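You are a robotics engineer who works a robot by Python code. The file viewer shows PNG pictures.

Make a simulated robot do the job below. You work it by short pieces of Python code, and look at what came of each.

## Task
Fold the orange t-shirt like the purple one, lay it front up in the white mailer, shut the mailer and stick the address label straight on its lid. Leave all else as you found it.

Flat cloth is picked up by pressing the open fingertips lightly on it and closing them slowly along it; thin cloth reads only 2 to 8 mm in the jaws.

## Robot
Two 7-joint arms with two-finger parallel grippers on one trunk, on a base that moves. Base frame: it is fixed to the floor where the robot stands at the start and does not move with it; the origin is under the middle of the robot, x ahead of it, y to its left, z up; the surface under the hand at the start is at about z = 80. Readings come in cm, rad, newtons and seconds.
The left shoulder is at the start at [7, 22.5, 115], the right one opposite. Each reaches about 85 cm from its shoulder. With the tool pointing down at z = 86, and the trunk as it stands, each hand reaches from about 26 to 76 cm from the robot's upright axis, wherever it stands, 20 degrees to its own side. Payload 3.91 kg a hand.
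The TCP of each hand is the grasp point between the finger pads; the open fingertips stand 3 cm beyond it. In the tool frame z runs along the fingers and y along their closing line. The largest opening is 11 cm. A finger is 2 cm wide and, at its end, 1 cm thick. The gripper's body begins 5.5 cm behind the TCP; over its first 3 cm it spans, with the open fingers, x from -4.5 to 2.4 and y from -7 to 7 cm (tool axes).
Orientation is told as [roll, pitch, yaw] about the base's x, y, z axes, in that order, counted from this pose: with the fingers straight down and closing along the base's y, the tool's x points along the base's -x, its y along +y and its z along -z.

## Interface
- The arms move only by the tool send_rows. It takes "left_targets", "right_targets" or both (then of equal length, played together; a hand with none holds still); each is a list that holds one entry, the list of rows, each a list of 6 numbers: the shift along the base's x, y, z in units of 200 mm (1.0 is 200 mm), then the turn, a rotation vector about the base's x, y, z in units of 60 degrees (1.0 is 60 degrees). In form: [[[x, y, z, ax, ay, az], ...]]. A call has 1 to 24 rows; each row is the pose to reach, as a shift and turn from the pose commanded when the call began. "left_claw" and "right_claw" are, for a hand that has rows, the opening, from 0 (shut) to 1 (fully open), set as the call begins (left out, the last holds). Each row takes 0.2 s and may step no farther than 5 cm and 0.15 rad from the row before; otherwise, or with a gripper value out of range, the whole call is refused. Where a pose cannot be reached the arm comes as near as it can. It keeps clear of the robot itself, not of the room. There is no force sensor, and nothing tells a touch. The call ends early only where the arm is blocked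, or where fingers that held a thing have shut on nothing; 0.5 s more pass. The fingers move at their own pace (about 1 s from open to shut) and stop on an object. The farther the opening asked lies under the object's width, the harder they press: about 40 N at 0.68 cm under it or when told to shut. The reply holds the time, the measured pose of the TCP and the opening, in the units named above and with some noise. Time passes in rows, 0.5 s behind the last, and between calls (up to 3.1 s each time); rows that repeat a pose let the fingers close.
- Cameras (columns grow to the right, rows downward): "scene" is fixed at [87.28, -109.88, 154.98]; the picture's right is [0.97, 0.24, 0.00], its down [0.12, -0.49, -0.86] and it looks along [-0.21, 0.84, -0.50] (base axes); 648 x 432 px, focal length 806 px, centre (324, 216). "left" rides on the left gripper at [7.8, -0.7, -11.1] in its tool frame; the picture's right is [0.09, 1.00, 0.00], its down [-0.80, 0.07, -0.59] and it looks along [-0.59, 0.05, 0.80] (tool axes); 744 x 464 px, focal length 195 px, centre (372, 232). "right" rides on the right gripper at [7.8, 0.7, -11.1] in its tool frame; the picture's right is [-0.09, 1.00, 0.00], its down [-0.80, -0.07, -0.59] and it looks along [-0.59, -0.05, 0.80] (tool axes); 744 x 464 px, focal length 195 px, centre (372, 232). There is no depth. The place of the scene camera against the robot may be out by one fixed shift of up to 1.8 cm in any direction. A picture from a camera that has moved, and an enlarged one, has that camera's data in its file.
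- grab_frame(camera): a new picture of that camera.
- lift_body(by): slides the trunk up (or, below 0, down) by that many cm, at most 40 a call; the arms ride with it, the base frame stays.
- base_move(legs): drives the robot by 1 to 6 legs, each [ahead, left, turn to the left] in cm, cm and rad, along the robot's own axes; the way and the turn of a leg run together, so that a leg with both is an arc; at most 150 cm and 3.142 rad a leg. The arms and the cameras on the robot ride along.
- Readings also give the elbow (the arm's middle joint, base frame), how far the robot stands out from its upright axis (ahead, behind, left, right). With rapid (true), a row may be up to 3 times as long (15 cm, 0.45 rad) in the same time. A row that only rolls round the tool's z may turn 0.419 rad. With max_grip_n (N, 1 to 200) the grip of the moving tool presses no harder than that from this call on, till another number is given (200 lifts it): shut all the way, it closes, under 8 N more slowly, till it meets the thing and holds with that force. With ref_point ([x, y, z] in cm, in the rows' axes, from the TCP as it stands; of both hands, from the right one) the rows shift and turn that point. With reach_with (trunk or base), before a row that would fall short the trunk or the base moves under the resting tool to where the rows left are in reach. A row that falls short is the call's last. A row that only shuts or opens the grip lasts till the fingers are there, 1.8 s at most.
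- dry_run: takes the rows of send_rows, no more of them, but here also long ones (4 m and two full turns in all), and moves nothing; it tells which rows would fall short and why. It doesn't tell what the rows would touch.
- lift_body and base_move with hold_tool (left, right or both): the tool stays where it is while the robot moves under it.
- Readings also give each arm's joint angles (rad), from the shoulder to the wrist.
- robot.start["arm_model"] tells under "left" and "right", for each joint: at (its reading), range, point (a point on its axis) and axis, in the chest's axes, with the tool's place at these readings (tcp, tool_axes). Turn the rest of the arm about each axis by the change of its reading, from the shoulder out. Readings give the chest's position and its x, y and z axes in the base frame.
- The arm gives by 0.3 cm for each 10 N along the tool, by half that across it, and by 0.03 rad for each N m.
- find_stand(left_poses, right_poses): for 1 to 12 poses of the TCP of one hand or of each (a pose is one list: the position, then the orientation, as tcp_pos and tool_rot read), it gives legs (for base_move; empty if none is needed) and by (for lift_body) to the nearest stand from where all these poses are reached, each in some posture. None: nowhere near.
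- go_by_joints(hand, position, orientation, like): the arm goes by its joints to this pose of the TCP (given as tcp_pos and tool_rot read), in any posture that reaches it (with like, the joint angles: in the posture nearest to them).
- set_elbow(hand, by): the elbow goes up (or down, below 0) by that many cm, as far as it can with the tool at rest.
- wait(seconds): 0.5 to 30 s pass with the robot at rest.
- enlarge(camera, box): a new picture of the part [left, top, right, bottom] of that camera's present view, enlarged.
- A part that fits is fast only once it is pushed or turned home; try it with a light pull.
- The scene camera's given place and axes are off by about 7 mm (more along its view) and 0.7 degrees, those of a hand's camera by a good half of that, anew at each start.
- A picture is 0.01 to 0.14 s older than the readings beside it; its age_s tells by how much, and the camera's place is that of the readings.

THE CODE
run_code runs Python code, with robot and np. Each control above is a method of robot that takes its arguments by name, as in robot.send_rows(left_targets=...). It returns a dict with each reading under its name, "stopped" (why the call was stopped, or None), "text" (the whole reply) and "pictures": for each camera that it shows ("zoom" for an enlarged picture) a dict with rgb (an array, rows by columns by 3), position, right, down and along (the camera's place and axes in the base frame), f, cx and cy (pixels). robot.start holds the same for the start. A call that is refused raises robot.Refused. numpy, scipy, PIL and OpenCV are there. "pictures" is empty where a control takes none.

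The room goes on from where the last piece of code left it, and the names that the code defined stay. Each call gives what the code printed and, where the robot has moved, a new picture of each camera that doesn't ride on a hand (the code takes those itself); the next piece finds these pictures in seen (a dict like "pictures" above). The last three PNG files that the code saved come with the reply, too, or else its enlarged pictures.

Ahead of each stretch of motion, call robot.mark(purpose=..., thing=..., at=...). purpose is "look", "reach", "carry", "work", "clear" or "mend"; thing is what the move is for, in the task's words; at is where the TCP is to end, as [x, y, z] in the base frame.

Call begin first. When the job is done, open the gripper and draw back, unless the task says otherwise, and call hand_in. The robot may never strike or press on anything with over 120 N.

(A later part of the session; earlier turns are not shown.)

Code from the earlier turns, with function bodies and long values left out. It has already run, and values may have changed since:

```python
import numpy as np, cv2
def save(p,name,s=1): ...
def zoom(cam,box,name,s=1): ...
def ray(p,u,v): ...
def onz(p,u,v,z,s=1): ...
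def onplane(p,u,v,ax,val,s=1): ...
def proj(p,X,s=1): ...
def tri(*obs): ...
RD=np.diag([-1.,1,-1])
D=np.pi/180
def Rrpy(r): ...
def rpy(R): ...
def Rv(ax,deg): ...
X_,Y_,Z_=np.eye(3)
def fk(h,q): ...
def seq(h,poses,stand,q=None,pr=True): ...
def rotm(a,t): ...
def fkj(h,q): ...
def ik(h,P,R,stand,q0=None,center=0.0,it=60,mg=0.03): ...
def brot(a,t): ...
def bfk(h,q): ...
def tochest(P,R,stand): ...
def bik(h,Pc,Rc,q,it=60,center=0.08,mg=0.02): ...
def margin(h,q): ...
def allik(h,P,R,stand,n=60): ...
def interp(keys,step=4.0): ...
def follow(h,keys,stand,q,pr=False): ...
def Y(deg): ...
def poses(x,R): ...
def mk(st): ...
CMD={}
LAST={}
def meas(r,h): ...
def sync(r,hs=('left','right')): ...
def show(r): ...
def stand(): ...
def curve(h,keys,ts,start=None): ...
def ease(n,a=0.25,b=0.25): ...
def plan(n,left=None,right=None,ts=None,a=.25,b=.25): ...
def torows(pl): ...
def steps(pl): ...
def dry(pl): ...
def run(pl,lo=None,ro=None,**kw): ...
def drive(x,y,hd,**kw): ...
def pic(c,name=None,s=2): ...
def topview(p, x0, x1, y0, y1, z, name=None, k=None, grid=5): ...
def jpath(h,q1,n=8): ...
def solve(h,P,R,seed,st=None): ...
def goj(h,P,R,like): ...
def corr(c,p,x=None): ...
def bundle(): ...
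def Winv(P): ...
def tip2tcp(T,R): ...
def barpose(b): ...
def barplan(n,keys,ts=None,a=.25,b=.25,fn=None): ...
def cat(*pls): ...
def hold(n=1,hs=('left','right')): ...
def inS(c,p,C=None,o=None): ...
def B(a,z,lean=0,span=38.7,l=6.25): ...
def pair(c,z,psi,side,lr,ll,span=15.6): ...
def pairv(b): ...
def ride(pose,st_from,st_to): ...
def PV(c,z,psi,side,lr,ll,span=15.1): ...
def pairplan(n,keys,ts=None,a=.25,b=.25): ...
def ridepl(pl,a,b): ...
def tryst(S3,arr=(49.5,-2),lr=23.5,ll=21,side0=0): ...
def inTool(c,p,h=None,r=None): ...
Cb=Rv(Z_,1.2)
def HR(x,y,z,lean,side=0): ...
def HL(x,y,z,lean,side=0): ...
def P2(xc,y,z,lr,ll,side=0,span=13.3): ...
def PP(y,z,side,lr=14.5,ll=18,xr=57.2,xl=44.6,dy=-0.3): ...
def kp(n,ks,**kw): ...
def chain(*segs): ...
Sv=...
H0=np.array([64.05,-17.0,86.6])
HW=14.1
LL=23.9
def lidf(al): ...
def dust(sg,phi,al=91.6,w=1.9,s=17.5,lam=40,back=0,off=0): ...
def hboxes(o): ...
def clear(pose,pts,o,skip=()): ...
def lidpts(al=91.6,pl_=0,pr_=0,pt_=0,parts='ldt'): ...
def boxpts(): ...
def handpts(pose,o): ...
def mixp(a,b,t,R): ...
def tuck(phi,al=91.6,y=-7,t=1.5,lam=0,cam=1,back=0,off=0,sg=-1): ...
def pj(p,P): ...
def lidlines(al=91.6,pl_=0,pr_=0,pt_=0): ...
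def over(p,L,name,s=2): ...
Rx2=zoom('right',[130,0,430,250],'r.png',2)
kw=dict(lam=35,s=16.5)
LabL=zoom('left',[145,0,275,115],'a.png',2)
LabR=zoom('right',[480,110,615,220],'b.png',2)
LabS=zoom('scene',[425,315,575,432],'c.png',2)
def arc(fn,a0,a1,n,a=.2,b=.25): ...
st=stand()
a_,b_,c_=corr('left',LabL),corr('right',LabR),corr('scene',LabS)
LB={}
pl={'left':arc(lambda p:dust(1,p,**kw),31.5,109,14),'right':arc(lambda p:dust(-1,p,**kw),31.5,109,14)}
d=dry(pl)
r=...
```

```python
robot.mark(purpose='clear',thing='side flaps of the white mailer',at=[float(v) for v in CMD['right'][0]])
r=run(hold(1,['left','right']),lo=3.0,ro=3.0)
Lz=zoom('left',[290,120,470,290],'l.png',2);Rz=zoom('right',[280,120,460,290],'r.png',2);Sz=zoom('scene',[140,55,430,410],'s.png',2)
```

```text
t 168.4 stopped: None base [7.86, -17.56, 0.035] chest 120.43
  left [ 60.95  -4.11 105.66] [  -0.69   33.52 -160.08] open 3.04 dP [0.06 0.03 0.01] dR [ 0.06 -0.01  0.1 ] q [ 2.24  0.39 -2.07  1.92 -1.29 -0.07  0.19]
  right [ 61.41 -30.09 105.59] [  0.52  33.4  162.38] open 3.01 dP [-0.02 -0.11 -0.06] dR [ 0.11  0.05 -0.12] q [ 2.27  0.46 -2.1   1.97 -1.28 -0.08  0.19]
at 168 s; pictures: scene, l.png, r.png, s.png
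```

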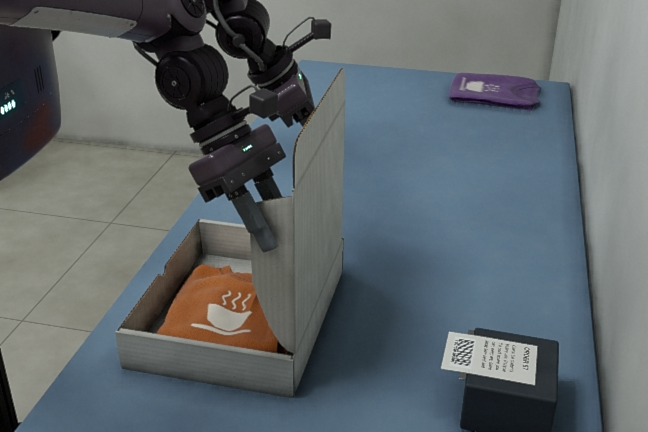

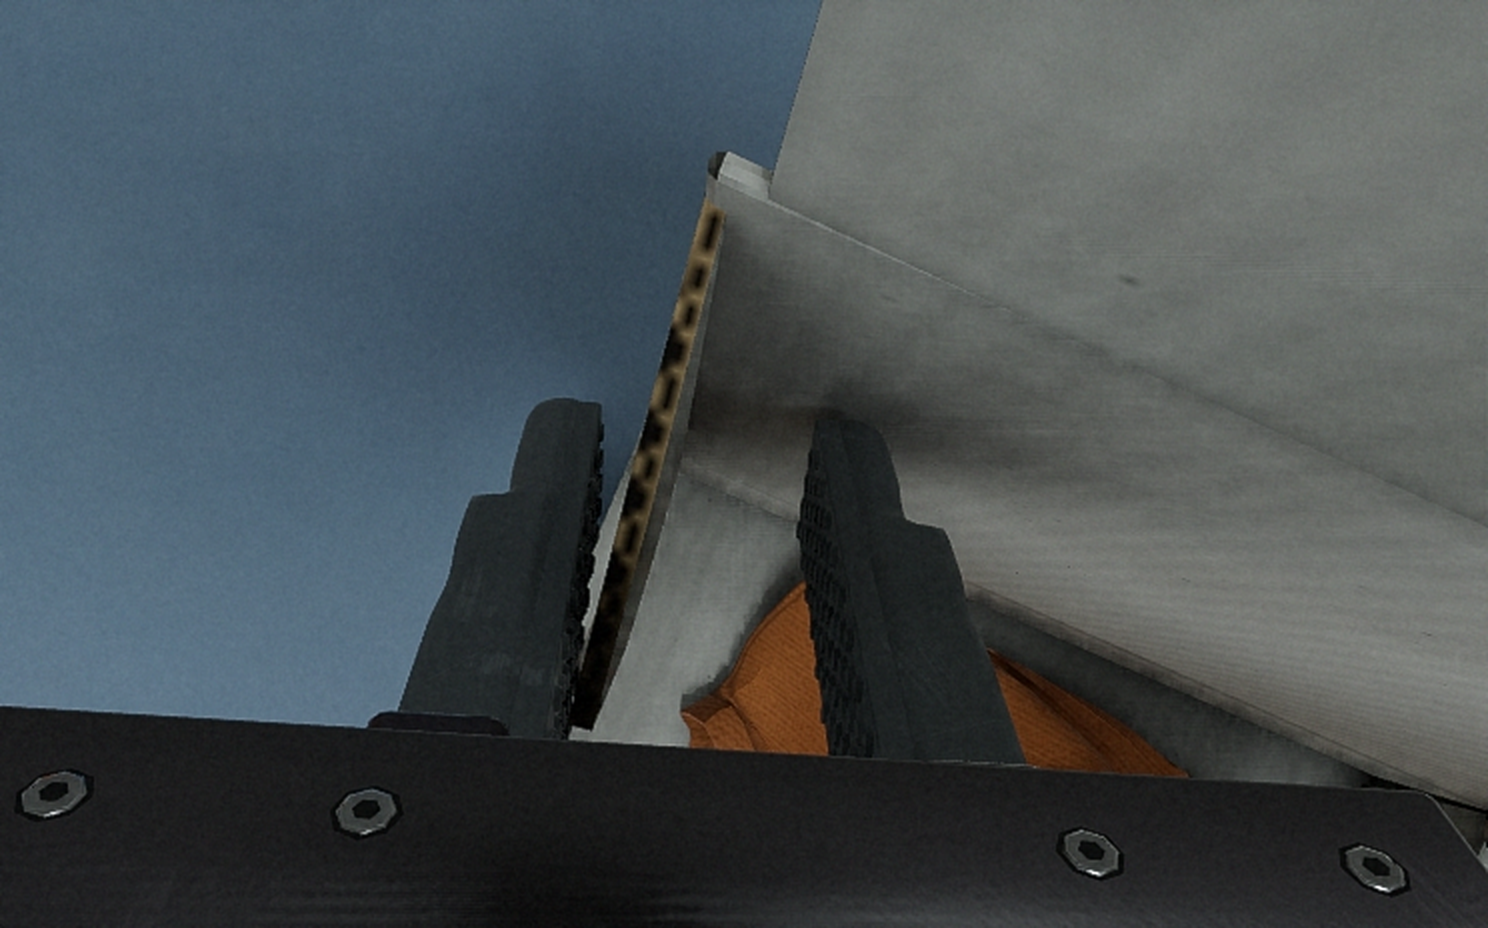

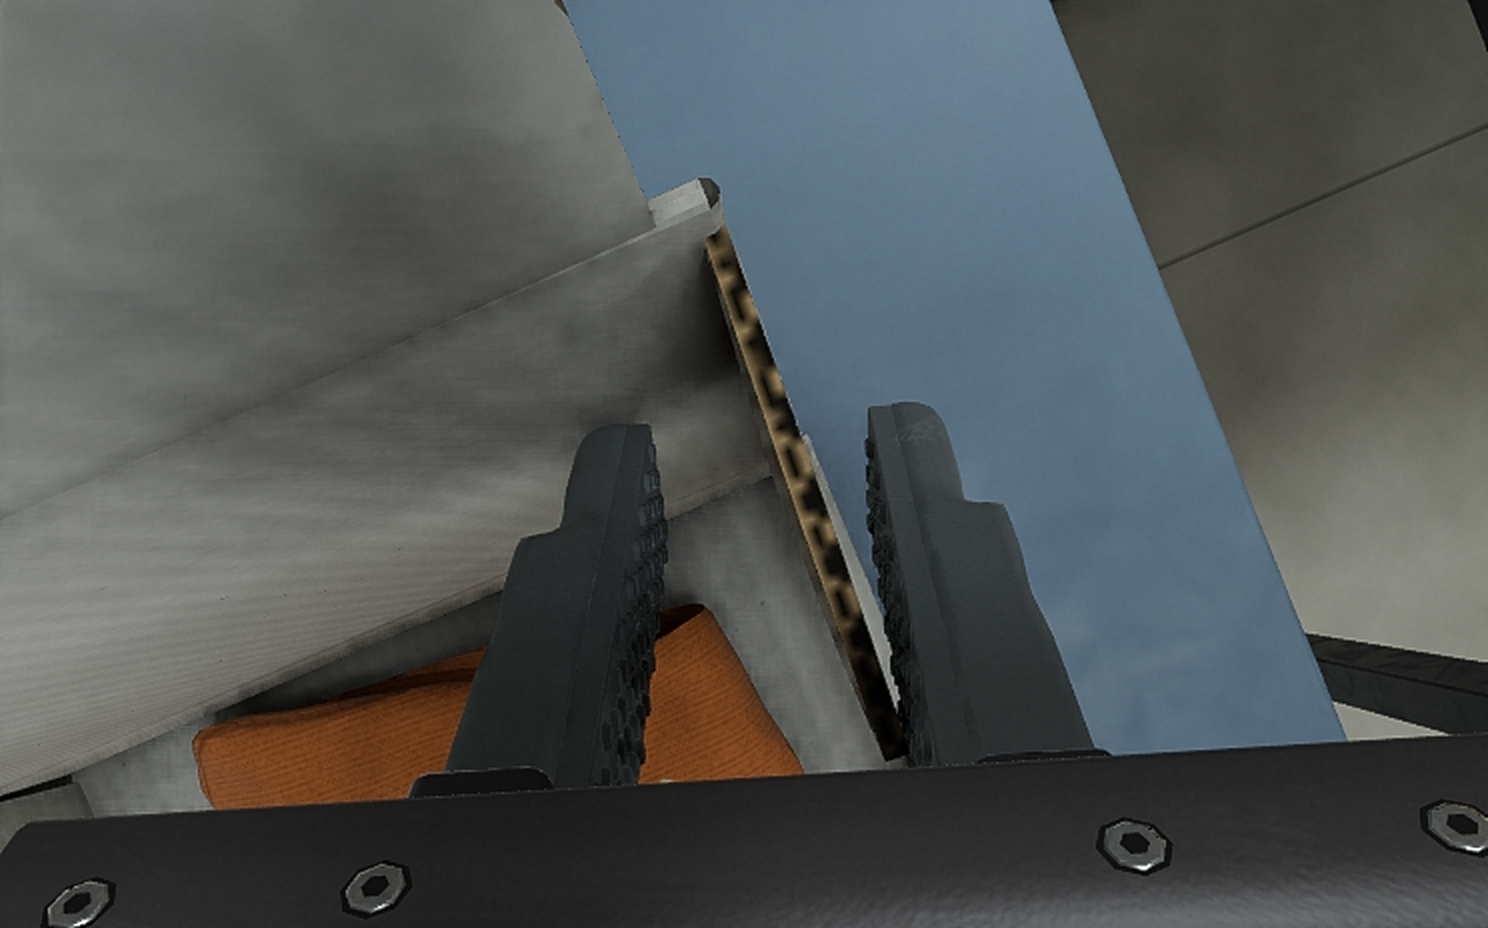

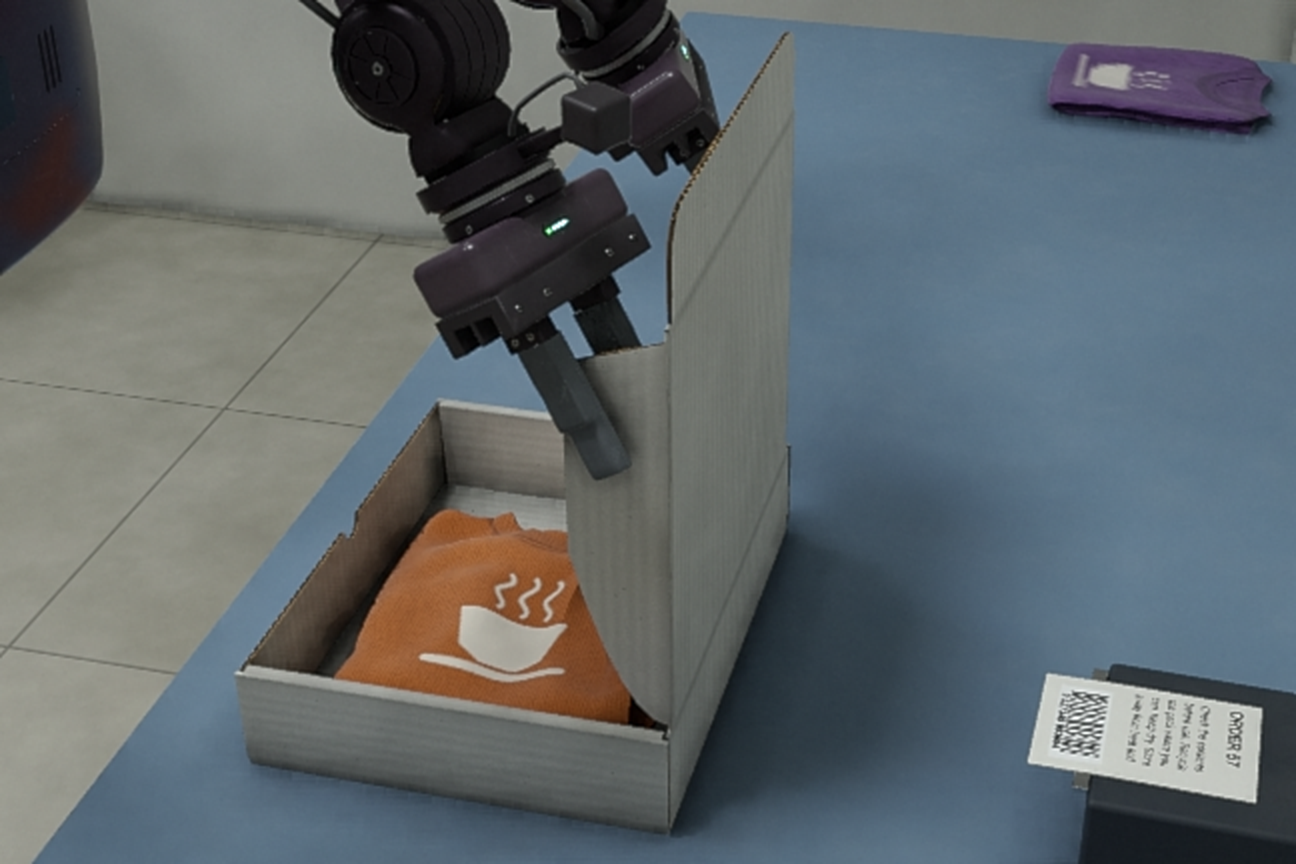

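```python
pl={'left':arc(lambda p:dust(1,p,**kw),109,86,6,.3,.3),'right':arc(lambda p:dust(-1,p,**kw),109,86,6,.3,.3)}
robot.mark(purpose='clear',thing='side flaps of the white mailer',at=[float(v) for v in pl['right'][-1][0]])
r=run(pl)
Lz=zoom('left',[290,120,470,290],'l.png',2);Rz=zoom('right',[280,120,460,290],'r.png',2);Sz=zoom('scene',[140,55,430,410],'s.png',2)
```

```text
t 170.0 stopped: None base [7.87, -17.56, 0.035] chest 120.47
  left [ 60.71  -2.68 105.63] [  0.23  33.29 177.27] open 3.01 dP [ 0.04  0.04 -0.02] dR [-0.07  0.12 -0.05] q [ 2.28  0.65 -2.12  2.05 -1.05 -0.11 -0.3 ]
  right [ 61.31 -31.39 105.69] [   0.     33.52 -174.81] open 3.01 dP [0.04 0.02 0.04] dR [-0.1  -0.12 -0.01] q [ 2.29  0.72 -2.14  2.08 -1.07 -0.13 -0.32]
at 170 s; pictures: scene, l.png, r.png, s.png
```

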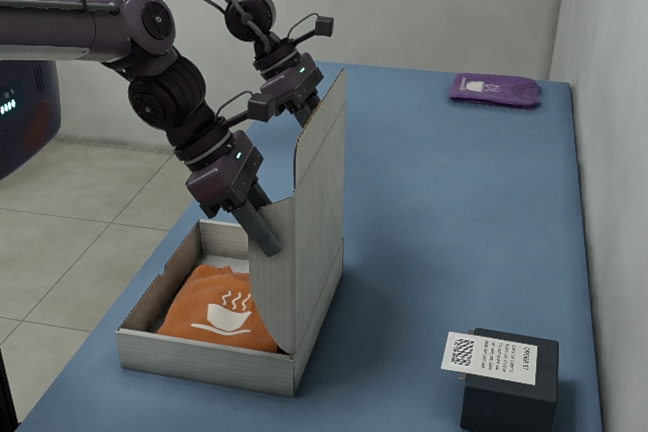

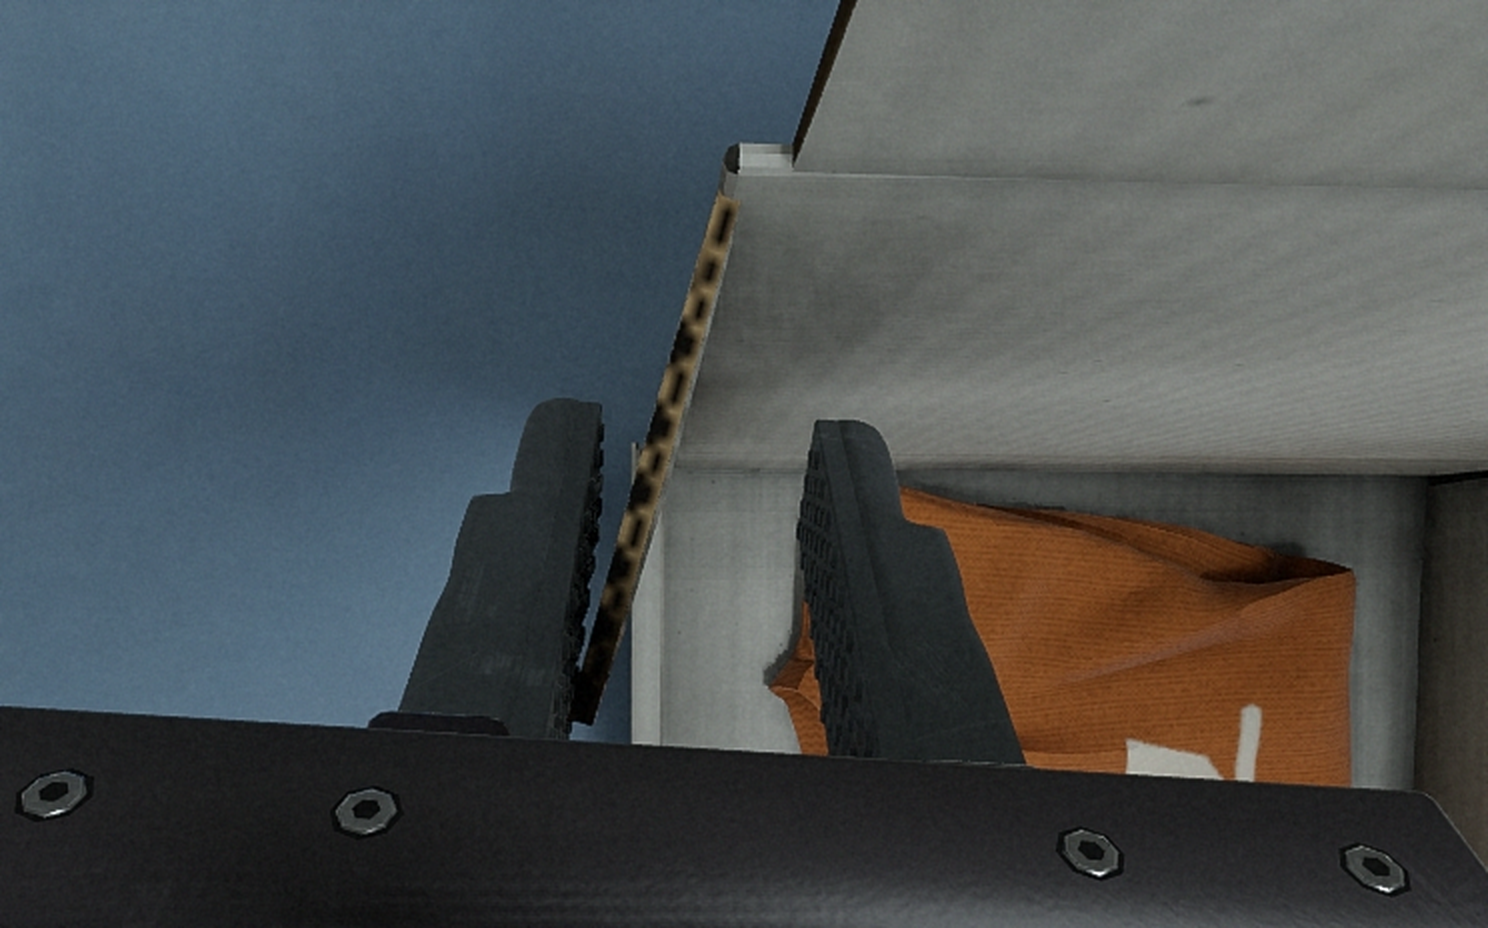

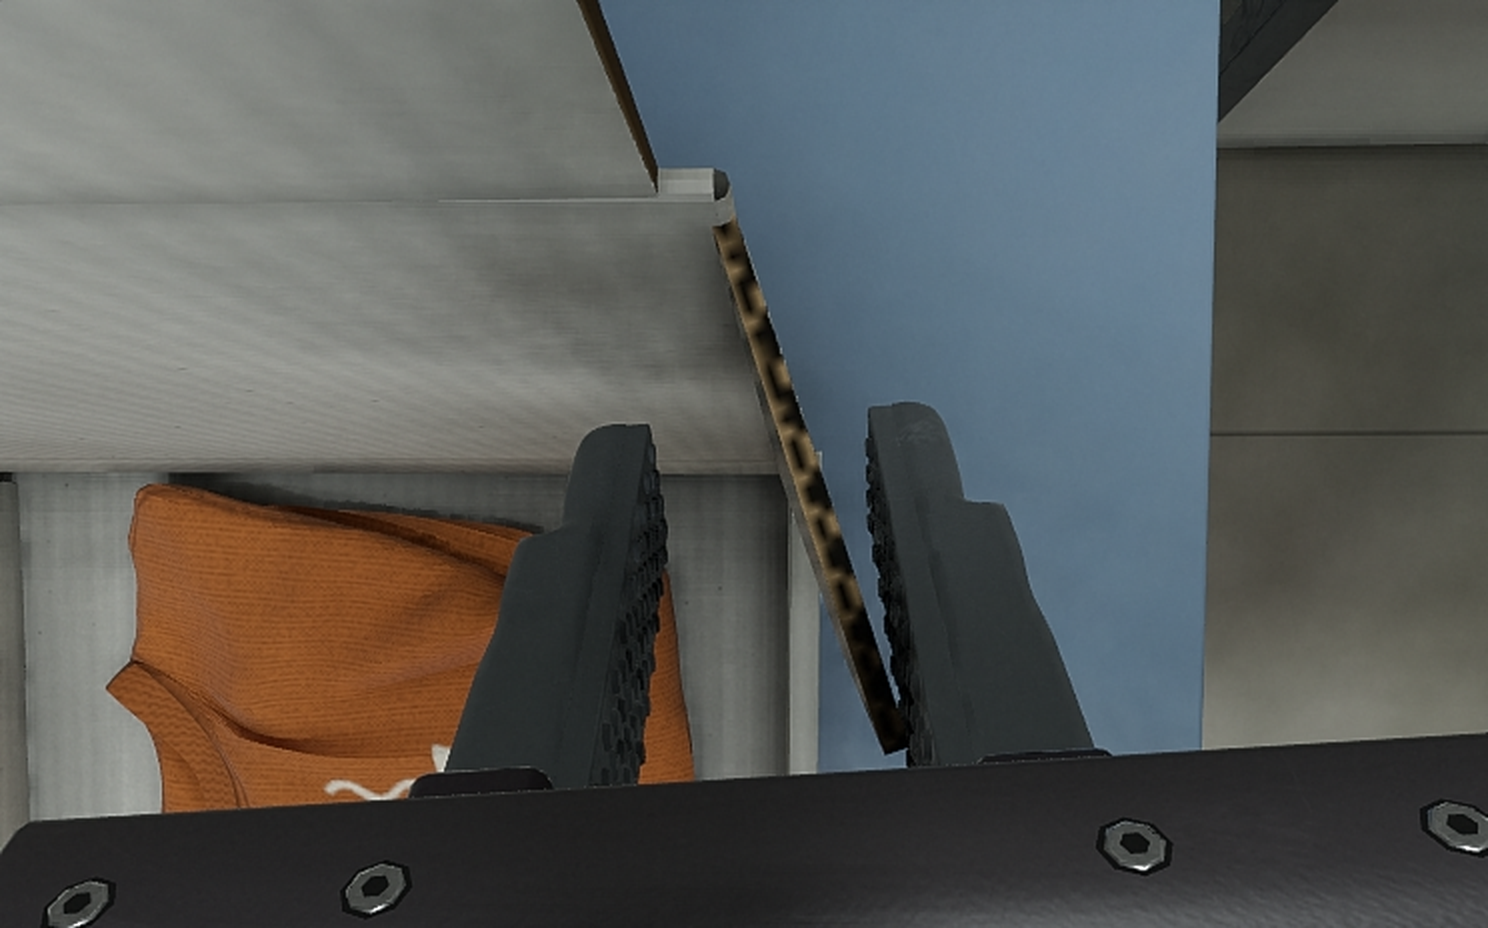

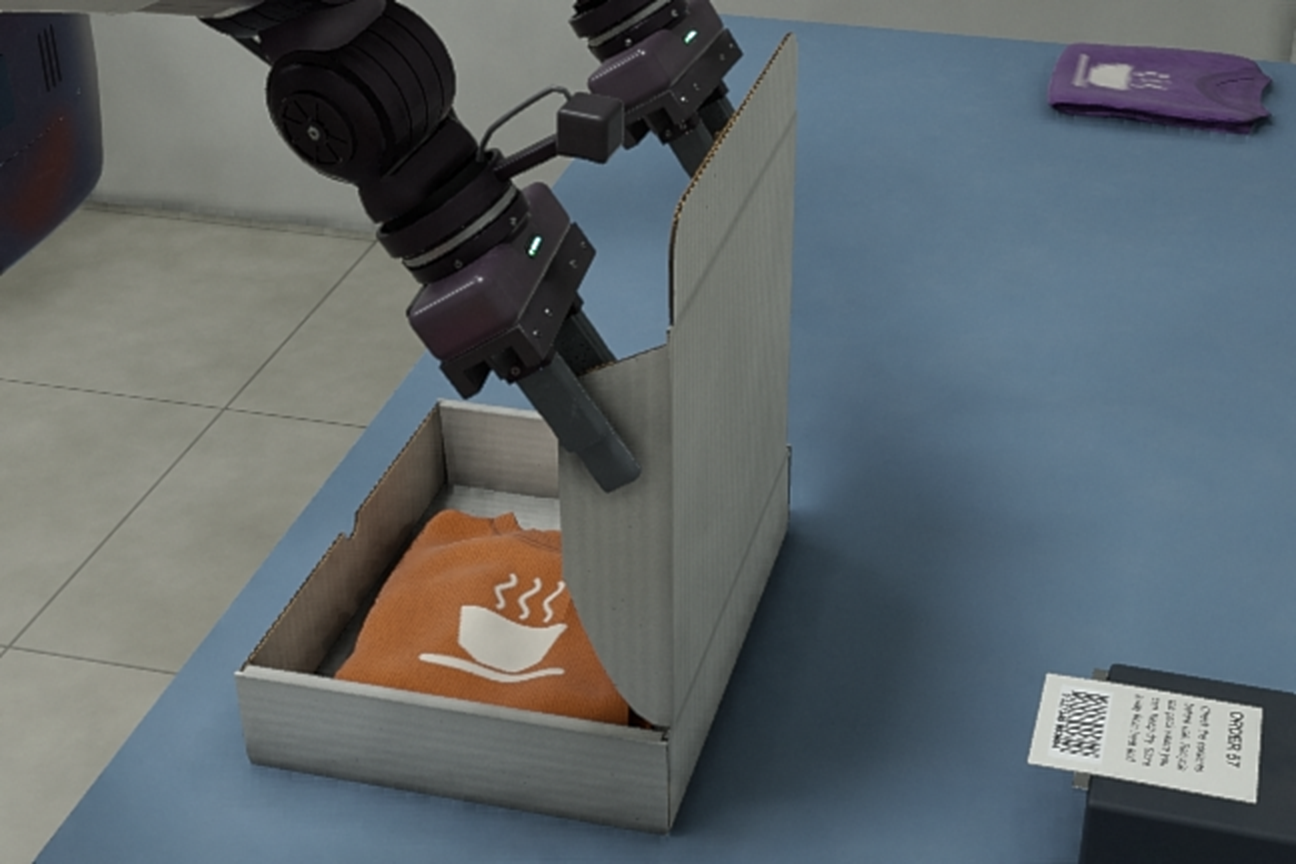

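```python
def onpl(p,u,v,P0,n,s=2):
    o,d=ray(p,u/s,v/s);return o+d*((P0-o)@n)/(d@n)
es,en,ey=lidf(91.6)
rx=corr('right',Rx2)
for u,v in ((1226,33),(1143,325),(1120,353),(1098,374),(1075,393),(1055,405),(1030,413)):
    X=onpl(rx,u,v,H0+.15*en,en)-H0;print('s,w',round(X@es,1),round(-X@ey-HW,1))
Sb2=zoom('scene',[100,190,360,410],'s.png',2)
over(corr('scene',Sb2),lidlines(90.5,72,72),'s.png')
La=pic('left');Ra=pic('right')
over(corr('left',La),lidlines(90.5,72,72),'l.png');over(corr('right',Ra),lidlines(90.5,72,72),'r.png')
```

```text
s,w 21.6 5.7
s,w 11.0 5.7
s,w 8.8 5.2
s,w 6.9 4.6
s,w 4.9 3.8
s,w 3.3 3.0
s,w 1.9 1.9
at 170 s; pictures: s.png, l.png, r.png
```

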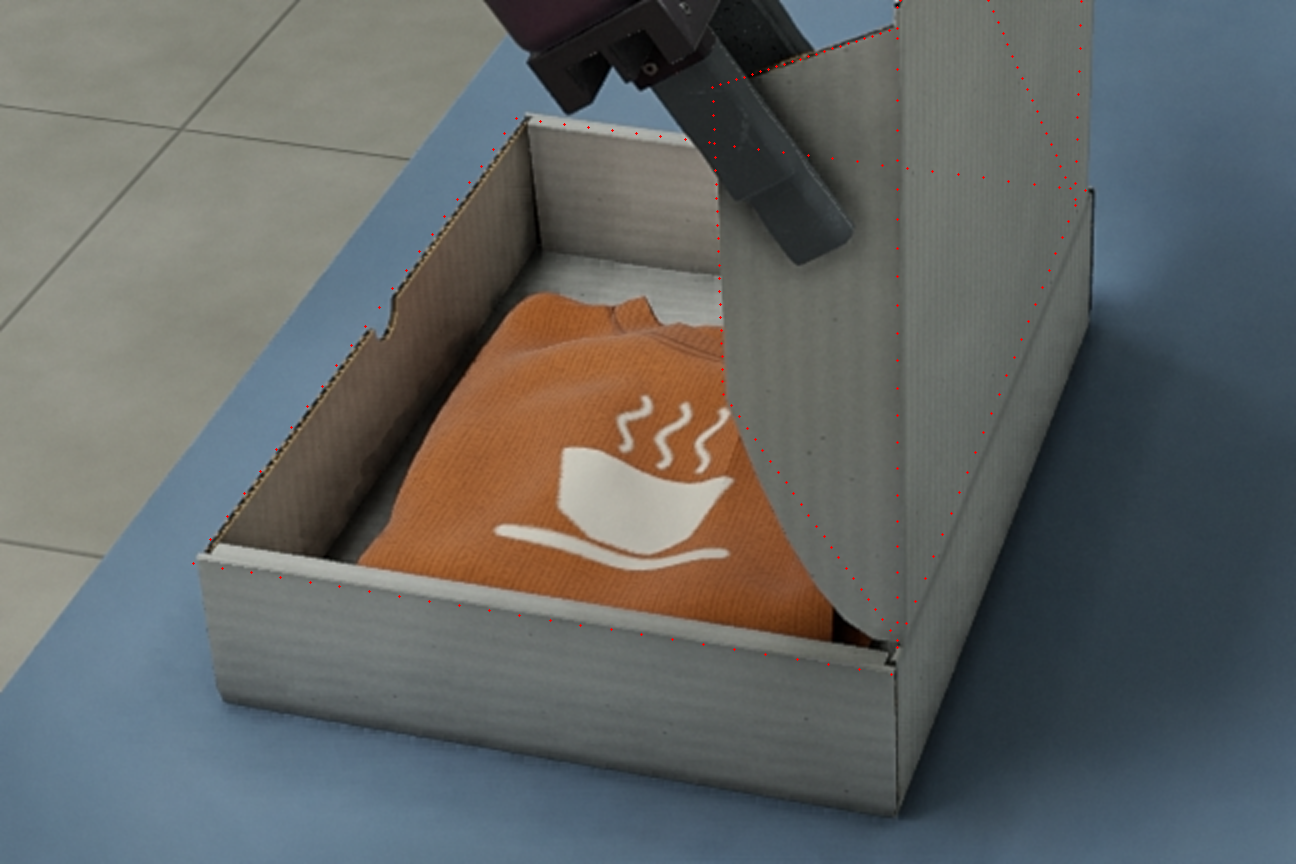

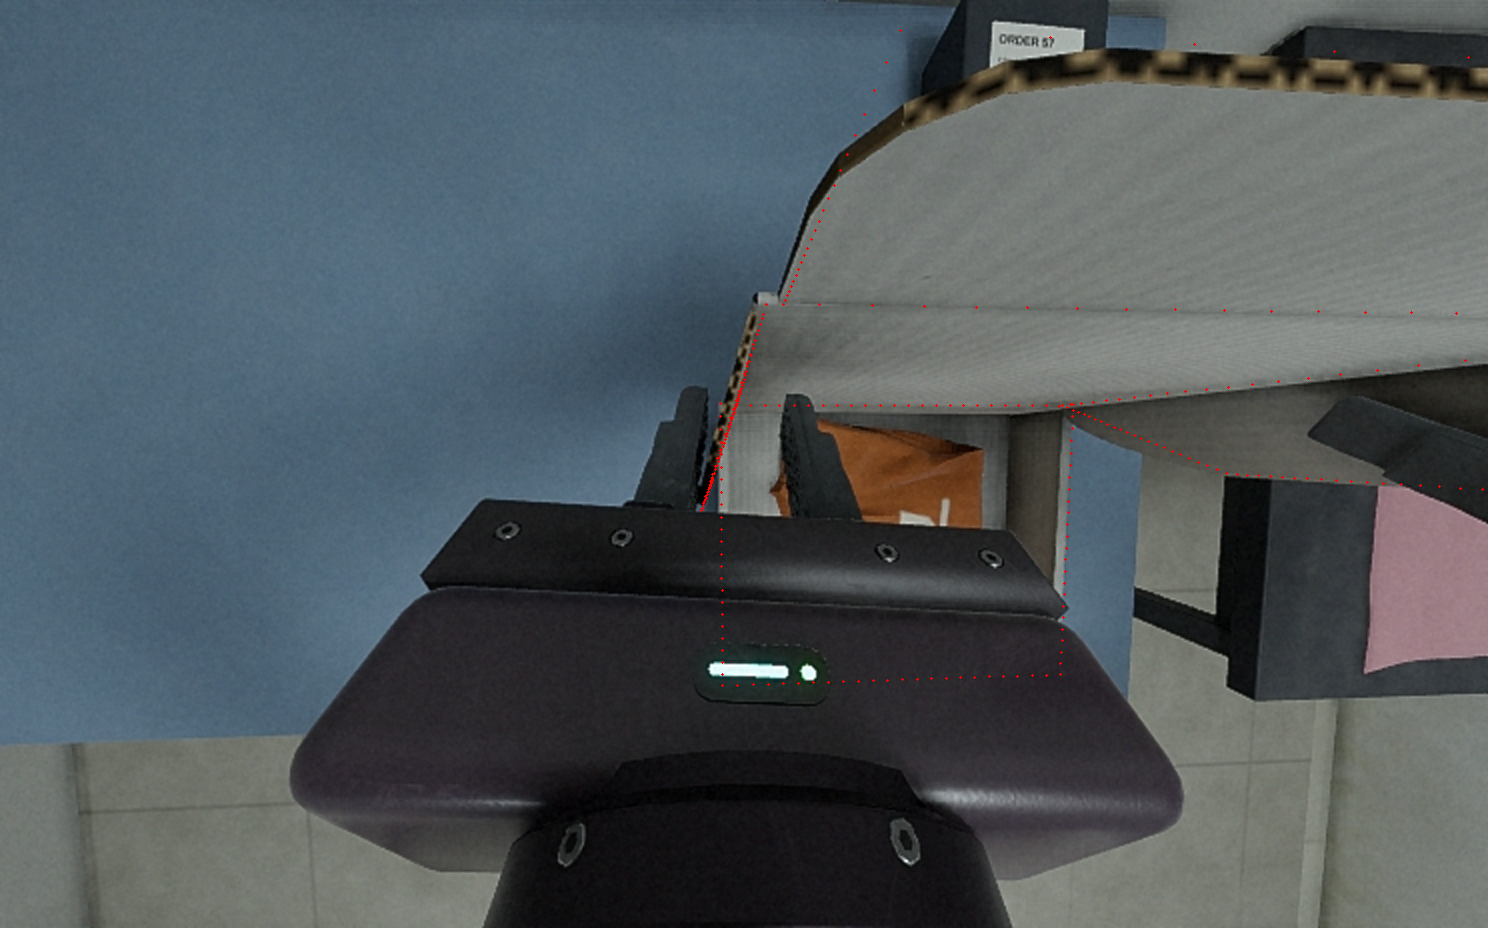

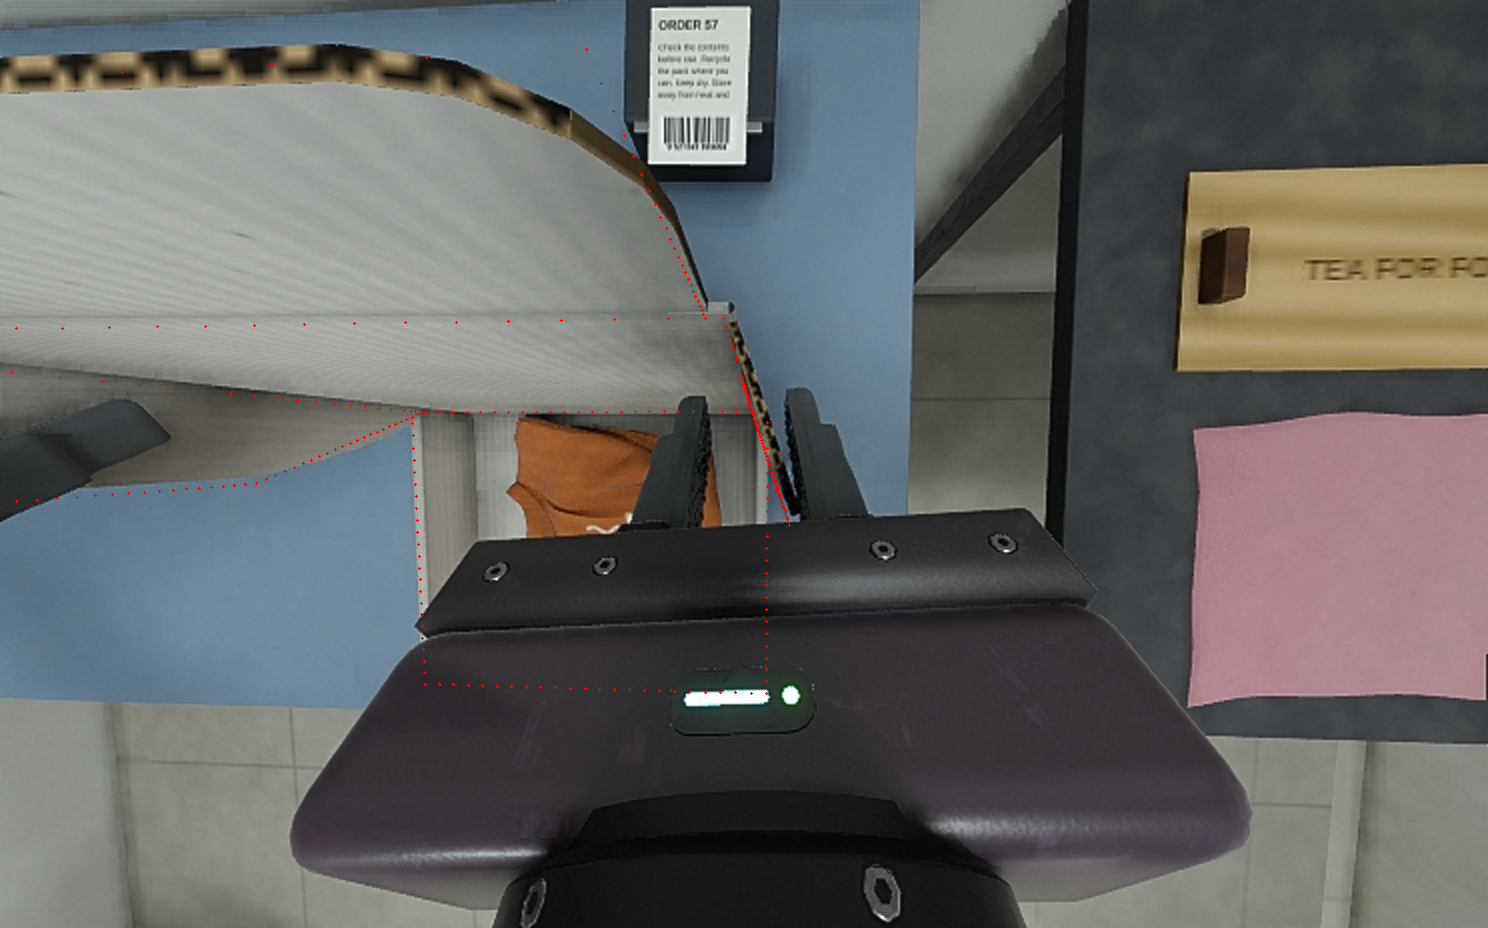

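```python
ql=np.array(LAST['r']['left_joint angles']);qr=np.array(LAST['r']['right_joint angles'])
def vb(al,phi,d,L,o,y=-1.0,cam=-1,gap=0):
    # front finger's inner tip corner on the tuck flap, d from the crease; L lean toward robot; o opening
    es,en,ey=lidf(al);f=phi*D;et=es*np.cos(f)+en*np.sin(f);no=es*np.sin(f)-en*np.cos(f)
    T2=H0+LL*es+d*et+(0.15+gap)*no+y*ey
    R=Cb@Rv(Y_,-L)@Y(90 if cam<0 else 270)
    n=Cb@np.array([-np.cos(L*D),0,-np.sin(L*D)])
    return tip2tcp(T2-n*o/2,R)
for bx in (-8,-14,-20):
  for zc in (108,114,120.5):
    st=(bx,-17.3,1.2,zc)
    # posture after backing under the resting tools
    q=qr.copy()
    for t in np.linspace(0,1,6)[1:]:
        s_=(7.87+(bx-7.87)*t,-17.4,1.6,120.5+(zc-120.5)*t);w0=follow('right',[CMD['right'],CMD['right']],s_,q);q=w0[2]
    for lam in (30,35):
        ks=[CMD['right']]+[dust(-1,95,al=a,lam=lam,s=17.5,w=2.8) for a in (90.5,75,60,45,32)]
        w=follow('right',ks,st,q)
        w2=follow('right',[ks[-1],dust(-1,90,al=32,lam=lam,s=17.5,w=2.8,back=8),vb(32,0,4,30,7,y=-10,gap=6),vb(32,0,4,11,7,y=-3),vb(32,60,4,11,7,y=-3),vb(32,108,4,11,7,y=-3),vb(12,108,4,31,7,y=-3)],st,w[2])
        print(st,lam,w0[:2],w,w2)
```

```text
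(-8, -17.3, 1.2, 108) 30 (0.0, 0.35) (0.0, 0.22, array([ 2.  ,  0.6 , -2.3 ,  2.26, -0.95, -1.54,  0.04])) (21.17, 0.02, array([ 0.48,  0.01, -0.54,  2.05, -0.05, -1.99, -0.98]))
(-8, -17.3, 1.2, 108) 35 (0.0, 0.35) (0.0, 0.24, array([ 1.95,  0.56, -2.33,  2.22, -0.94, -1.67,  0.06])) (21.17, 0.02, array([ 0.48,  0.01, -0.54,  2.05, -0.05, -1.99, -0.98]))
(-8, -17.3, 1.2, 114) 30 (0.0, 0.38) (0.0, 0.04, array([ 1.96,  0.42, -2.52,  2.17, -0.67, -1.62,  0.02])) (15.74, 0.02, array([ 0.38,  0.11, -0.61,  2.03,  0.  , -1.84, -0.96]))
(-8, -17.3, 1.2, 114) 35 (0.0, 0.38) (0.0, 0.05, array([ 1.89,  0.4 , -2.52,  2.12, -0.71, -1.74,  0.07])) (15.74, 0.02, array([ 0.38,  0.11, -0.61,  2.03,  0.  , -1.84, -0.96]))
(-8, -17.3, 1.2, 120.5) 30 (0.0, 0.43) (0.02, 0.02, array([ 1.74,  0.32, -2.52,  1.99, -0.84, -1.7 ,  0.24])) (9.97, 0.02, array([ 0.27,  0.15, -0.58,  1.97, -0.25, -1.67, -0.73]))
(-8, -17.3, 1.2, 120.5) 35 (0.0, 0.43) (0.0, 0.02, array([ 1.68,  0.31, -2.52,  1.94, -0.83, -1.81,  0.24])) (9.97, 0.02, array([ 0.27,  0.15, -0.58,  1.97, -0.25, -1.67, -0.73]))
(-14, -17.3, 1.2, 108) 30 (0.0, 0.36) (0.14, 0.02, array([ 2.17,  0.35, -2.55,  2.08, -0.72, -1.34,  0.1 ])) (12.87, 0.02, array([ 0.57, -0.07, -0.43,  1.83, -0.16, -1.9 , -0.99]))
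(-14, -17.3, 1.2, 108) 35 (0.0, 0.36) (0.0, 0.02, array([ 2.11,  0.32, -2.55,  2.04, -0.78, -1.47,  0.19])) (12.86, 0.02, array([ 0.57, -0.07, -0.43,  1.83, -0.16, -1.9 , -0.99]))
(-14, -17.3, 1.2, 114) 30 (0.0, 0.4) (0.06, 0.02, array([ 1.58,  0.58, -2.49,  1.88,  1.39, -1.18, -2.04])) (9.35, 0.02, array([ 0.46, -0.05, -0.4 ,  1.81, -0.39, -1.77, -0.79]))
(-14, -17.3, 1.2, 114) 35 (0.0, 0.4) (0.48, 0.02, array([ 1.9 ,  0.24, -2.55,  1.91, -0.97, -1.56,  0.41])) (9.35, 0.02, array([ 0.46, -0.05, -0.4 ,  1.81, -0.39, -1.77, -0.79]))
(-14, -17.3, 1.2, 120.5) 30 (0.0, 0.45) (0.0, 0.02, array([ 1.36,  0.54, -2.42,  1.71,  1.45, -1.08, -2.07])) (17.51, 0.02, array([ 0.34, -0.38, -0.42,  1.62,  1.45, -1.13, -2.67]))
(-14, -17.3, 1.2, 120.5) 35 (0.0, 0.45) (0.0, 0.02, array([ 1.02,  0.63, -2.01,  1.65,  1.42, -0.78, -2.3 ])) (17.52, 0.02, array([ 0.34, -0.38, -0.42,  1.62,  1.45, -1.13, -2.67]))
(-20, -17.3, 1.2, 108) 30 (1.49, 0.02) (10.52, 0.02, array([ 1.84,  0.68, -2.39,  1.88,  0.54, -1.16, -1.36])) (6.55, 0.02, array([ 0.71, -0.07, -0.43,  1.6 ,  0.02, -1.79, -1.16]))
(-20, -17.3, 1.2, 108) 35 (1.49, 0.02) (10.17, 0.02, array([ 1.82,  0.57, -2.52,  1.81,  0.88, -1.2 , -1.53])) (6.55, 0.02, array([ 0.71, -0.07, -0.43,  1.6 ,  0.02, -1.79, -1.16]))
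(-20, -17.3, 1.2, 114) 30 (0.14, 0.02) (5.22, 0.02, array([ 1.64,  0.6 , -2.41,  1.75,  0.85, -1.13, -1.57])) (4.11, 0.02, array([ 0.6 , -0.04, -0.43,  1.59, -0.1 , -1.66, -1.03]))
(-20, -17.3, 1.2, 114) 35 (0.14, 0.02) (0.0, 0.07, array([ 1.59,  0.52, -2.48,  1.66,  1.13, -1.15, -1.73])) (4.11, 0.02, array([ 0.6 , -0.04, -0.43,  1.59, -0.1 , -1.66, -1.03]))
(-20, -17.3, 1.2, 120.5) 30 (0.0, 0.17) (0.49, 0.02, array([ 1.5 ,  0.49, -2.48,  1.57,  0.99, -1.12, -1.57])) (0.65, 0.02, array([ 0.52,  0.  , -0.51,  1.53,  0.1 , -1.51, -1.15]))
(-20, -17.3, 1.2, 120.5) 35 (0.0, 0.17) (0.0, 0.05, array([ 1.4 ,  0.44, -2.48,  1.47,  1.22, -1.1 , -1.73])) (0.65, 0.02, array([ 0.52,  0.  , -0.51,  1.53,  0.1 , -1.51, -1.15]))
at 170 s; pictures: none, as the robot has not moved
```

```python
def shifted(pl,dv): return {h:[(p[0]+np.array(dv,float),p[1]) for p in ps] for h,ps in pl.items()}
def tryit(pl,dv):
    p0={h:[CMD[h]]+ps for h,ps in pl.items()}
    d=robot.dry_run(**torows(shifted(p0,dv)));return d['text']
for lam in (30,):
  pl={h:[dust(sg,95,al=a,lam=lam,s=17.5,w=2.8) for a in np.linspace(90.5,32,14)] for h,sg in (('left',1),('right',-1))}
  for dx in (14,18,22,26,30):
    for dz in (0,8,15):
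        print(lam,dx,dz,tryit(pl,(dx,0,dz))[:420].replace('\n',' | '))
```

```text
30 14 0 left hand would fall short: row 14, 15 (row 14: the arm would meet the robot's body; short by 0.4 cm and 0.017 rad; another posture of the arm reaches the last pose; with reach_with the robot looks for a place from which the rows are in reach) | right hand would fall short: row 15 (row 15: the arm would meet the robot's body; short by 1.6 cm and 0.07 rad; another posture of the arm reaches the last pose; with reach_wit
30 14 8 left hand would fall short: row 15 (row 15: the arm would meet the robot's body; short by 1.5 cm and 0.07 rad; another posture of the arm reaches the last pose; with reach_with the robot looks for a place from which the rows are in reach) | right hand would fall short: row 15 (row 15: the arm would meet the robot's body; short by 1.4 cm and 0.07 rad; another posture of the arm reaches the last pose; with reach_with the
30 14 15 left hand would fall short: row 15 (row 15: the arm would meet the robot's body; short by 1.2 cm and 0.052 rad; another posture of the arm reaches the last pose; with reach_with the robot looks for a place from which the rows are in reach) | right hand would fall short: row 15 (row 15: joint 3, 5 at its end (1 is at the shoulder); short by 1.5 cm and 0.07 rad; another posture of the arm reaches the last pose; with reac
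30 18 0 every row is in reach
30 18 8 every row is in reach
30 18 15 every row is in reach
30 22 0 every row is in reach
30 22 8 every row is in reach
30 22 15 every row is in reach
30 26 0 every row is in reach
30 26 8 left hand would fall short: row 2 (row 2: joint 3 at its end (1 is at the shoulder); short by 0.7 cm and 0.087 rad; another posture of the arm reaches the last pose; with reach_with the robot looks for a place from which the rows are in reach)
30 26 15 left hand would fall short: row 1, 2 (row 1: joint 3 at its end (1 is at the shoulder); short by 1.3 cm and 0.0 rad; another posture of the arm reaches the last pose; with reach_with the robot looks for a place from which the rows are in reach) | right hand would fall short: row 1, 2 (row 1: joint 3 at its end (1 is at the shoulder); short by 0.5 cm and 0.0 rad; another posture of the arm reaches the last pose; with re
30 30 0 left hand would fall short: row 1, 2 (row 1: joint 3 at its end (1 is at the shoulder); short by 2.1 cm and 0.0 rad; another posture of the arm reaches the last pose; with reach_with the robot looks for a place from which the rows are in reach) | right hand would fall short: row 1, 2 (row 1: joint 3 at its end (1 is at the shoulder); short by 1.1 cm and 0.0 rad; another posture of the arm reaches the last pose; with re
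30 30 8 left hand would fall short: row 1, 2, 3 (row 1: joint 3 at its end (1 is at the shoulder); short by 3.2 cm and 0.0 rad; another posture of the arm reaches the last pose; with reach_with the robot looks for a place from which the rows are in reach) | right hand would fall short: row 1, 2, 3 (row 1: joint 3 at its end (1 is at the shoulder); short by 2.3 cm and 0.0 rad; another posture of the arm reaches the last pose; w
30 30 15 left hand would fall short: row 1, 2, 3 (row 1: joint 3 at its end (1 is at the shoulder); short by 5.0 cm and 0.0 rad; another posture of the arm reaches the last pose; with reach_with the robot looks for a place from which the rows are in reach) | right hand would fall short: row 1, 2, 3 (row 1: joint 3 at its end (1 is at the shoulder); short by 4.3 cm and 0.0 rad; another posture of the arm reaches the last pose; w
at 170 s; pictures: scene
```

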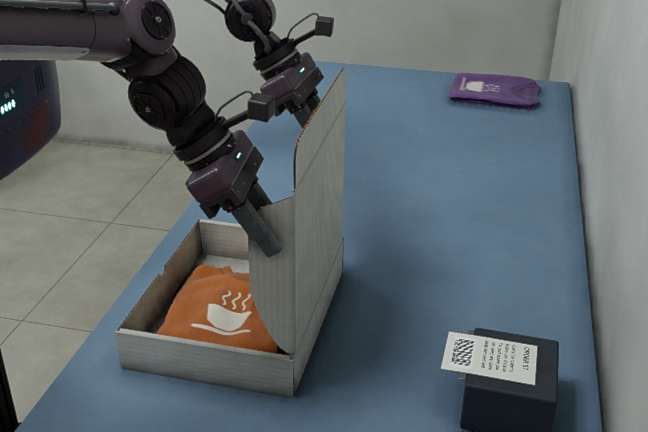

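```python
kd=dict(lam=30,s=17.5,w=2.8)
AL=32
def seqR(cam,y=-3):
    p0=dust(-1,95,al=AL,**kd);p1=dust(-1,92,al=AL,back=6.5,**kd)
    sg=-1 if cam<0 else 1
    p2=tip2tcp(H0+Cb@np.array([-25,-19.5,12]),Cb@Rv(Y_,-68)@Y(180+sg*10))
    p3=tip2tcp(H0+Cb@np.array([-24,-15,21]),Cb@Rv(Y_,-35)@Y(180+sg*50))
    return [p1,p2,p3,vb(AL,0,4,11,7,y=y,cam=cam,gap=2.5),vb(AL,0,4,11,7,y=y,cam=cam),vb(AL,50,4,11,7,y=y,cam=cam),vb(AL,108,4,11,7,y=y,cam=cam),vb(12,108,4,31,7,y=y,cam=cam)]
for cam in (-1,1):
  R_=[dust(-1,95,al=a,**kd) for a in np.linspace(90.5,AL,10)]+seqR(cam)
  L_=[dust(1,95,al=a,**kd) for a in np.linspace(90.5,AL,10)];L_+= [L_[-1]]*7+[(L_[-1][0]+np.array([-5,10,5]),L_[-1][1])]
  for dx in (19,21,23,25):
    print(cam,dx,tryit({'left':L_,'right':R_},(dx,0,0))[:520].replace('\n',' | '))
```

```text
-1 19 left hand would fall short: row 19 (row 19: the arm would meet the robot's body; short by 4.5 cm and 0.0 rad; another posture of the arm reaches the last pose; with reach_with the robot looks for a place from which the rows are in reach) | right hand would fall short: row 10, 14 (row 10: joint 3 at its end (1 is at the shoulder); short by 1.8 cm and 0.087 rad; another posture of the arm reaches the last pose; with reach_with the robot looks for a place from which the rows are in reach)
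-1 21 right hand would fall short: row 10, 14, 15, 16, 17, 18 (row 10: joint 3 at its end (1 is at the shoulder); short by 1.6 cm and 0.07 rad; another posture of the arm reaches the last pose; with reach_with the robot looks for a place from which the rows are in reach)
-1 23 left hand would fall short: row 11 (row 11: joint 3 at its end (1 is at the shoulder); short by 2.4 cm and 0.122 rad; another posture of the arm reaches the last pose; with reach_with the robot looks for a place from which the rows are in reach)
-1 25 every row is in reach
1 19 left hand would fall short: row 19 (row 19: the arm would meet the robot's body; short by 4.5 cm and 0.0 rad; another posture of the arm reaches the last pose; with reach_with the robot looks for a place from which the rows are in reach) | right hand would fall short: row 10 (row 10: joint 3 at its end (1 is at the shoulder); short by 1.8 cm and 0.087 rad; another posture of the arm reaches the last pose; with reach_with the robot looks for a place from which the rows are in reach)
1 21 right hand would fall short: row 10 (row 10: joint 3 at its end (1 is at the shoulder); short by 1.6 cm and 0.07 rad; another posture of the arm reaches the last pose; with reach_with the robot looks for a place from which the rows are in reach)
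1 23 left hand would fall short: row 11 (row 11: joint 3 at its end (1 is at the shoulder); short by 2.4 cm and 0.122 rad; another posture of the arm reaches the last pose; with reach_with the robot looks for a place from which the rows are in reach)
1 25 every row is in reach
at 170 s; pictures: scene
```

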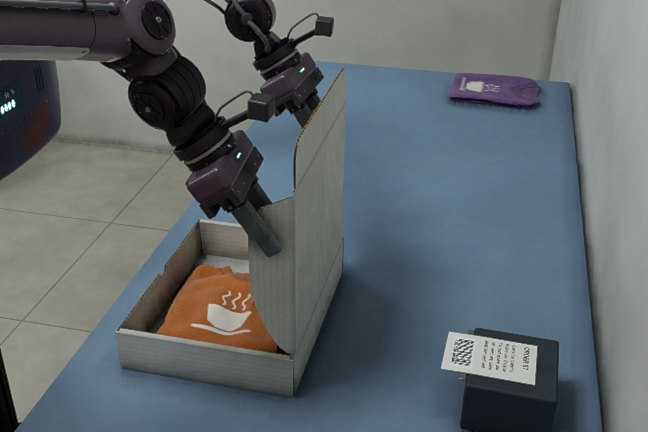

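```python
def track(pa,pb,X,half=14,srch=30):
    # find in pb the patch of pa around world point X (same camera place), via warping pa into pb's framing
    A=np.asarray(pa['rgb']).astype(np.float32).mean(2);B=np.asarray(pb['rgb']).astype(np.float32).mean(2)
    def K(p): return np.array([[p['f'],0,p['cx']-.5],[0,p['f'],p['cy']-.5],[0,0,1]])@np.array([p['right'],p['down'],p['along']])
    Aw=cv2.warpPerspective(A,K(pb)@np.linalg.inv(K(pa)),B.shape[::-1],flags=cv2.INTER_CUBIC)
    u,v=(pj(pb,X)[0][0]-.5).round().astype(int)
    T=Aw[v-half:v+half+1,u-half:u+half+1];v0=max(0,v-half-srch);u0=max(0,u-half-srch);S=B[v0:v+half+srch+1,u0:u+half+srch+1]
    m=cv2.matchTemplate(S,T,cv2.TM_CCOEFF_NORMED);m2=cv2.resize(m,None,fx=8,fy=8,interpolation=cv2.INTER_CUBIC);_,q,_,l=cv2.minMaxLoc(m2)
    du=(l[0]+.5)/8-.5+u0+half-u;dv=(l[1]+.5)/8-.5+v0+half-v
    uu,vv=pj(pb,X)[0][0];return (onz(pb,uu+du,vv+dv,X[2])-X).round(2),round(q,2)
Sref=corr('scene',Sv)
def boxshift(p):
    out=[]
    for nm,X in (('FRtop',(40.03,-32.82,86.55)),('FRbot',(40.03,-32.82,80.05)),('FLtop',(39.36,-2.01,86.55)),('BRtop',(64.4,-32.36,86.55)),('notch',(39.7,-17.5,86.2))):
        try: print(nm,track(Sref,corr('scene',p),np.array(X,float),half=9,srch=16))
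        except Exception as e: print(nm,'-')
boxshift(Sb2)
```

```text
FRtop (array([0.07, 0.52, 0.  ]), 0.98)
FRbot (array([0.08, 0.52, 0.  ]), 0.99)
FLtop (array([0.4 , 0.44, 0.  ]), 0.91)
BRtop (array([0.09, 0.23, 0.  ]), 0.77)
notch (array([0.23, 0.53, 0.  ]), 0.99)
at 170 s; pictures: none, as the robot has not moved
```

```python
H0=np.array([64.28,-16.78,86.6]);Cb=Rv(Z_,0.6)
kd=dict(lam=30,s=18.3,w=3.4,al=90.0)
ks={h:[dust(sg,90,**kd),dust(sg,96,**kd)] for h,sg in (('left',1),('right',-1))}
p1=plan(5,left=ks['left'][:1],right=ks['right'][:1],a=.3,b=.3)
robot.mark(purpose='work',thing='side flaps of the white mailer',at=[float(v) for v in ks['right'][-1][0]])
d=dry(p1)
if 'every row' in d['text']:
    r=run(p1)
    r=run(cat(plan(4,left=ks['left'][1:],right=ks['right'][1:],a=.3,b=.3),{h:[ks[h][1]]*2 for h in ks}),lo=0,ro=0,max_grip_n=12)
    Lz=pic('left');Rz=pic('right');Sz=zoom('scene',[140,55,430,410],'s.png',2)
    LN=lidlines(90,96,96);over(corr('left',Lz),LN,'l.png');over(corr('right',Rz),LN,'r.png');over(corr('scene',Sz),LN,'s.png')
    boxshift(zoom('scene',[100,200,330,390],None) if False else robot.enlarge(camera='scene',box=[100,200,330,390])['pictures']['zoom'])
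```

```text
step left 0.6 0.021
 step right 0.66 0.026
every row is in reach
t 171.7 stopped: None base [7.86, -17.56, 0.035] chest 120.42
  left [ 59.31  -2.71 107.49] [  -0.11   29.91 -179.51] open 3.01 dP [ 0.08  0.02 -0.01] dR [ 0.1   0.09 -0.05] q [ 2.32  0.63 -2.08  2.04 -1.15 -0.   -0.23]
  right [ 59.57 -30.97 107.49] [   0.     30.02 -178.99] open 3.01 dP [ 0.04 -0.04 -0.01] dR [ 0.   -0.02  0.41] q [ 2.35  0.67 -2.1   2.09 -1.16 -0.01 -0.2 ]
t 173.3 stopped: None base [7.86, -17.56, 0.035] chest 120.42
  left [ 59.33  -3.19 107.48] [   0.17   30.02 -173.32] open 1.08 dP [ 0.07  0.05 -0.02] dR [-0.15 -0.04 -0.01] q [ 2.31  0.57 -2.06  2.02 -1.2  -0.01 -0.09]
  right [ 59.59 -30.47 107.47] [  0.    29.91 174.81] open 1.36 dP [ 0.04 -0.05 -0.03] dR [0.01 0.09 0.21] q [ 2.34  0.61 -2.09  2.06 -1.21 -0.   -0.06]
FRtop (array([-0.55,  0.79,  0.  ]), 0.97)
FRbot (array([-0.12,  0.83,  0.  ]), 0.98)
FLtop (array([-0.02,  0.74,  0.  ]), 0.84)
BRtop (array([-0.46,  0.37,  0.  ]), 0.33)
notch (array([-0.2 ,  0.75,  0.  ]), 0.96)
at 174 s; pictures: scene, l.png, r.png, s.png
```

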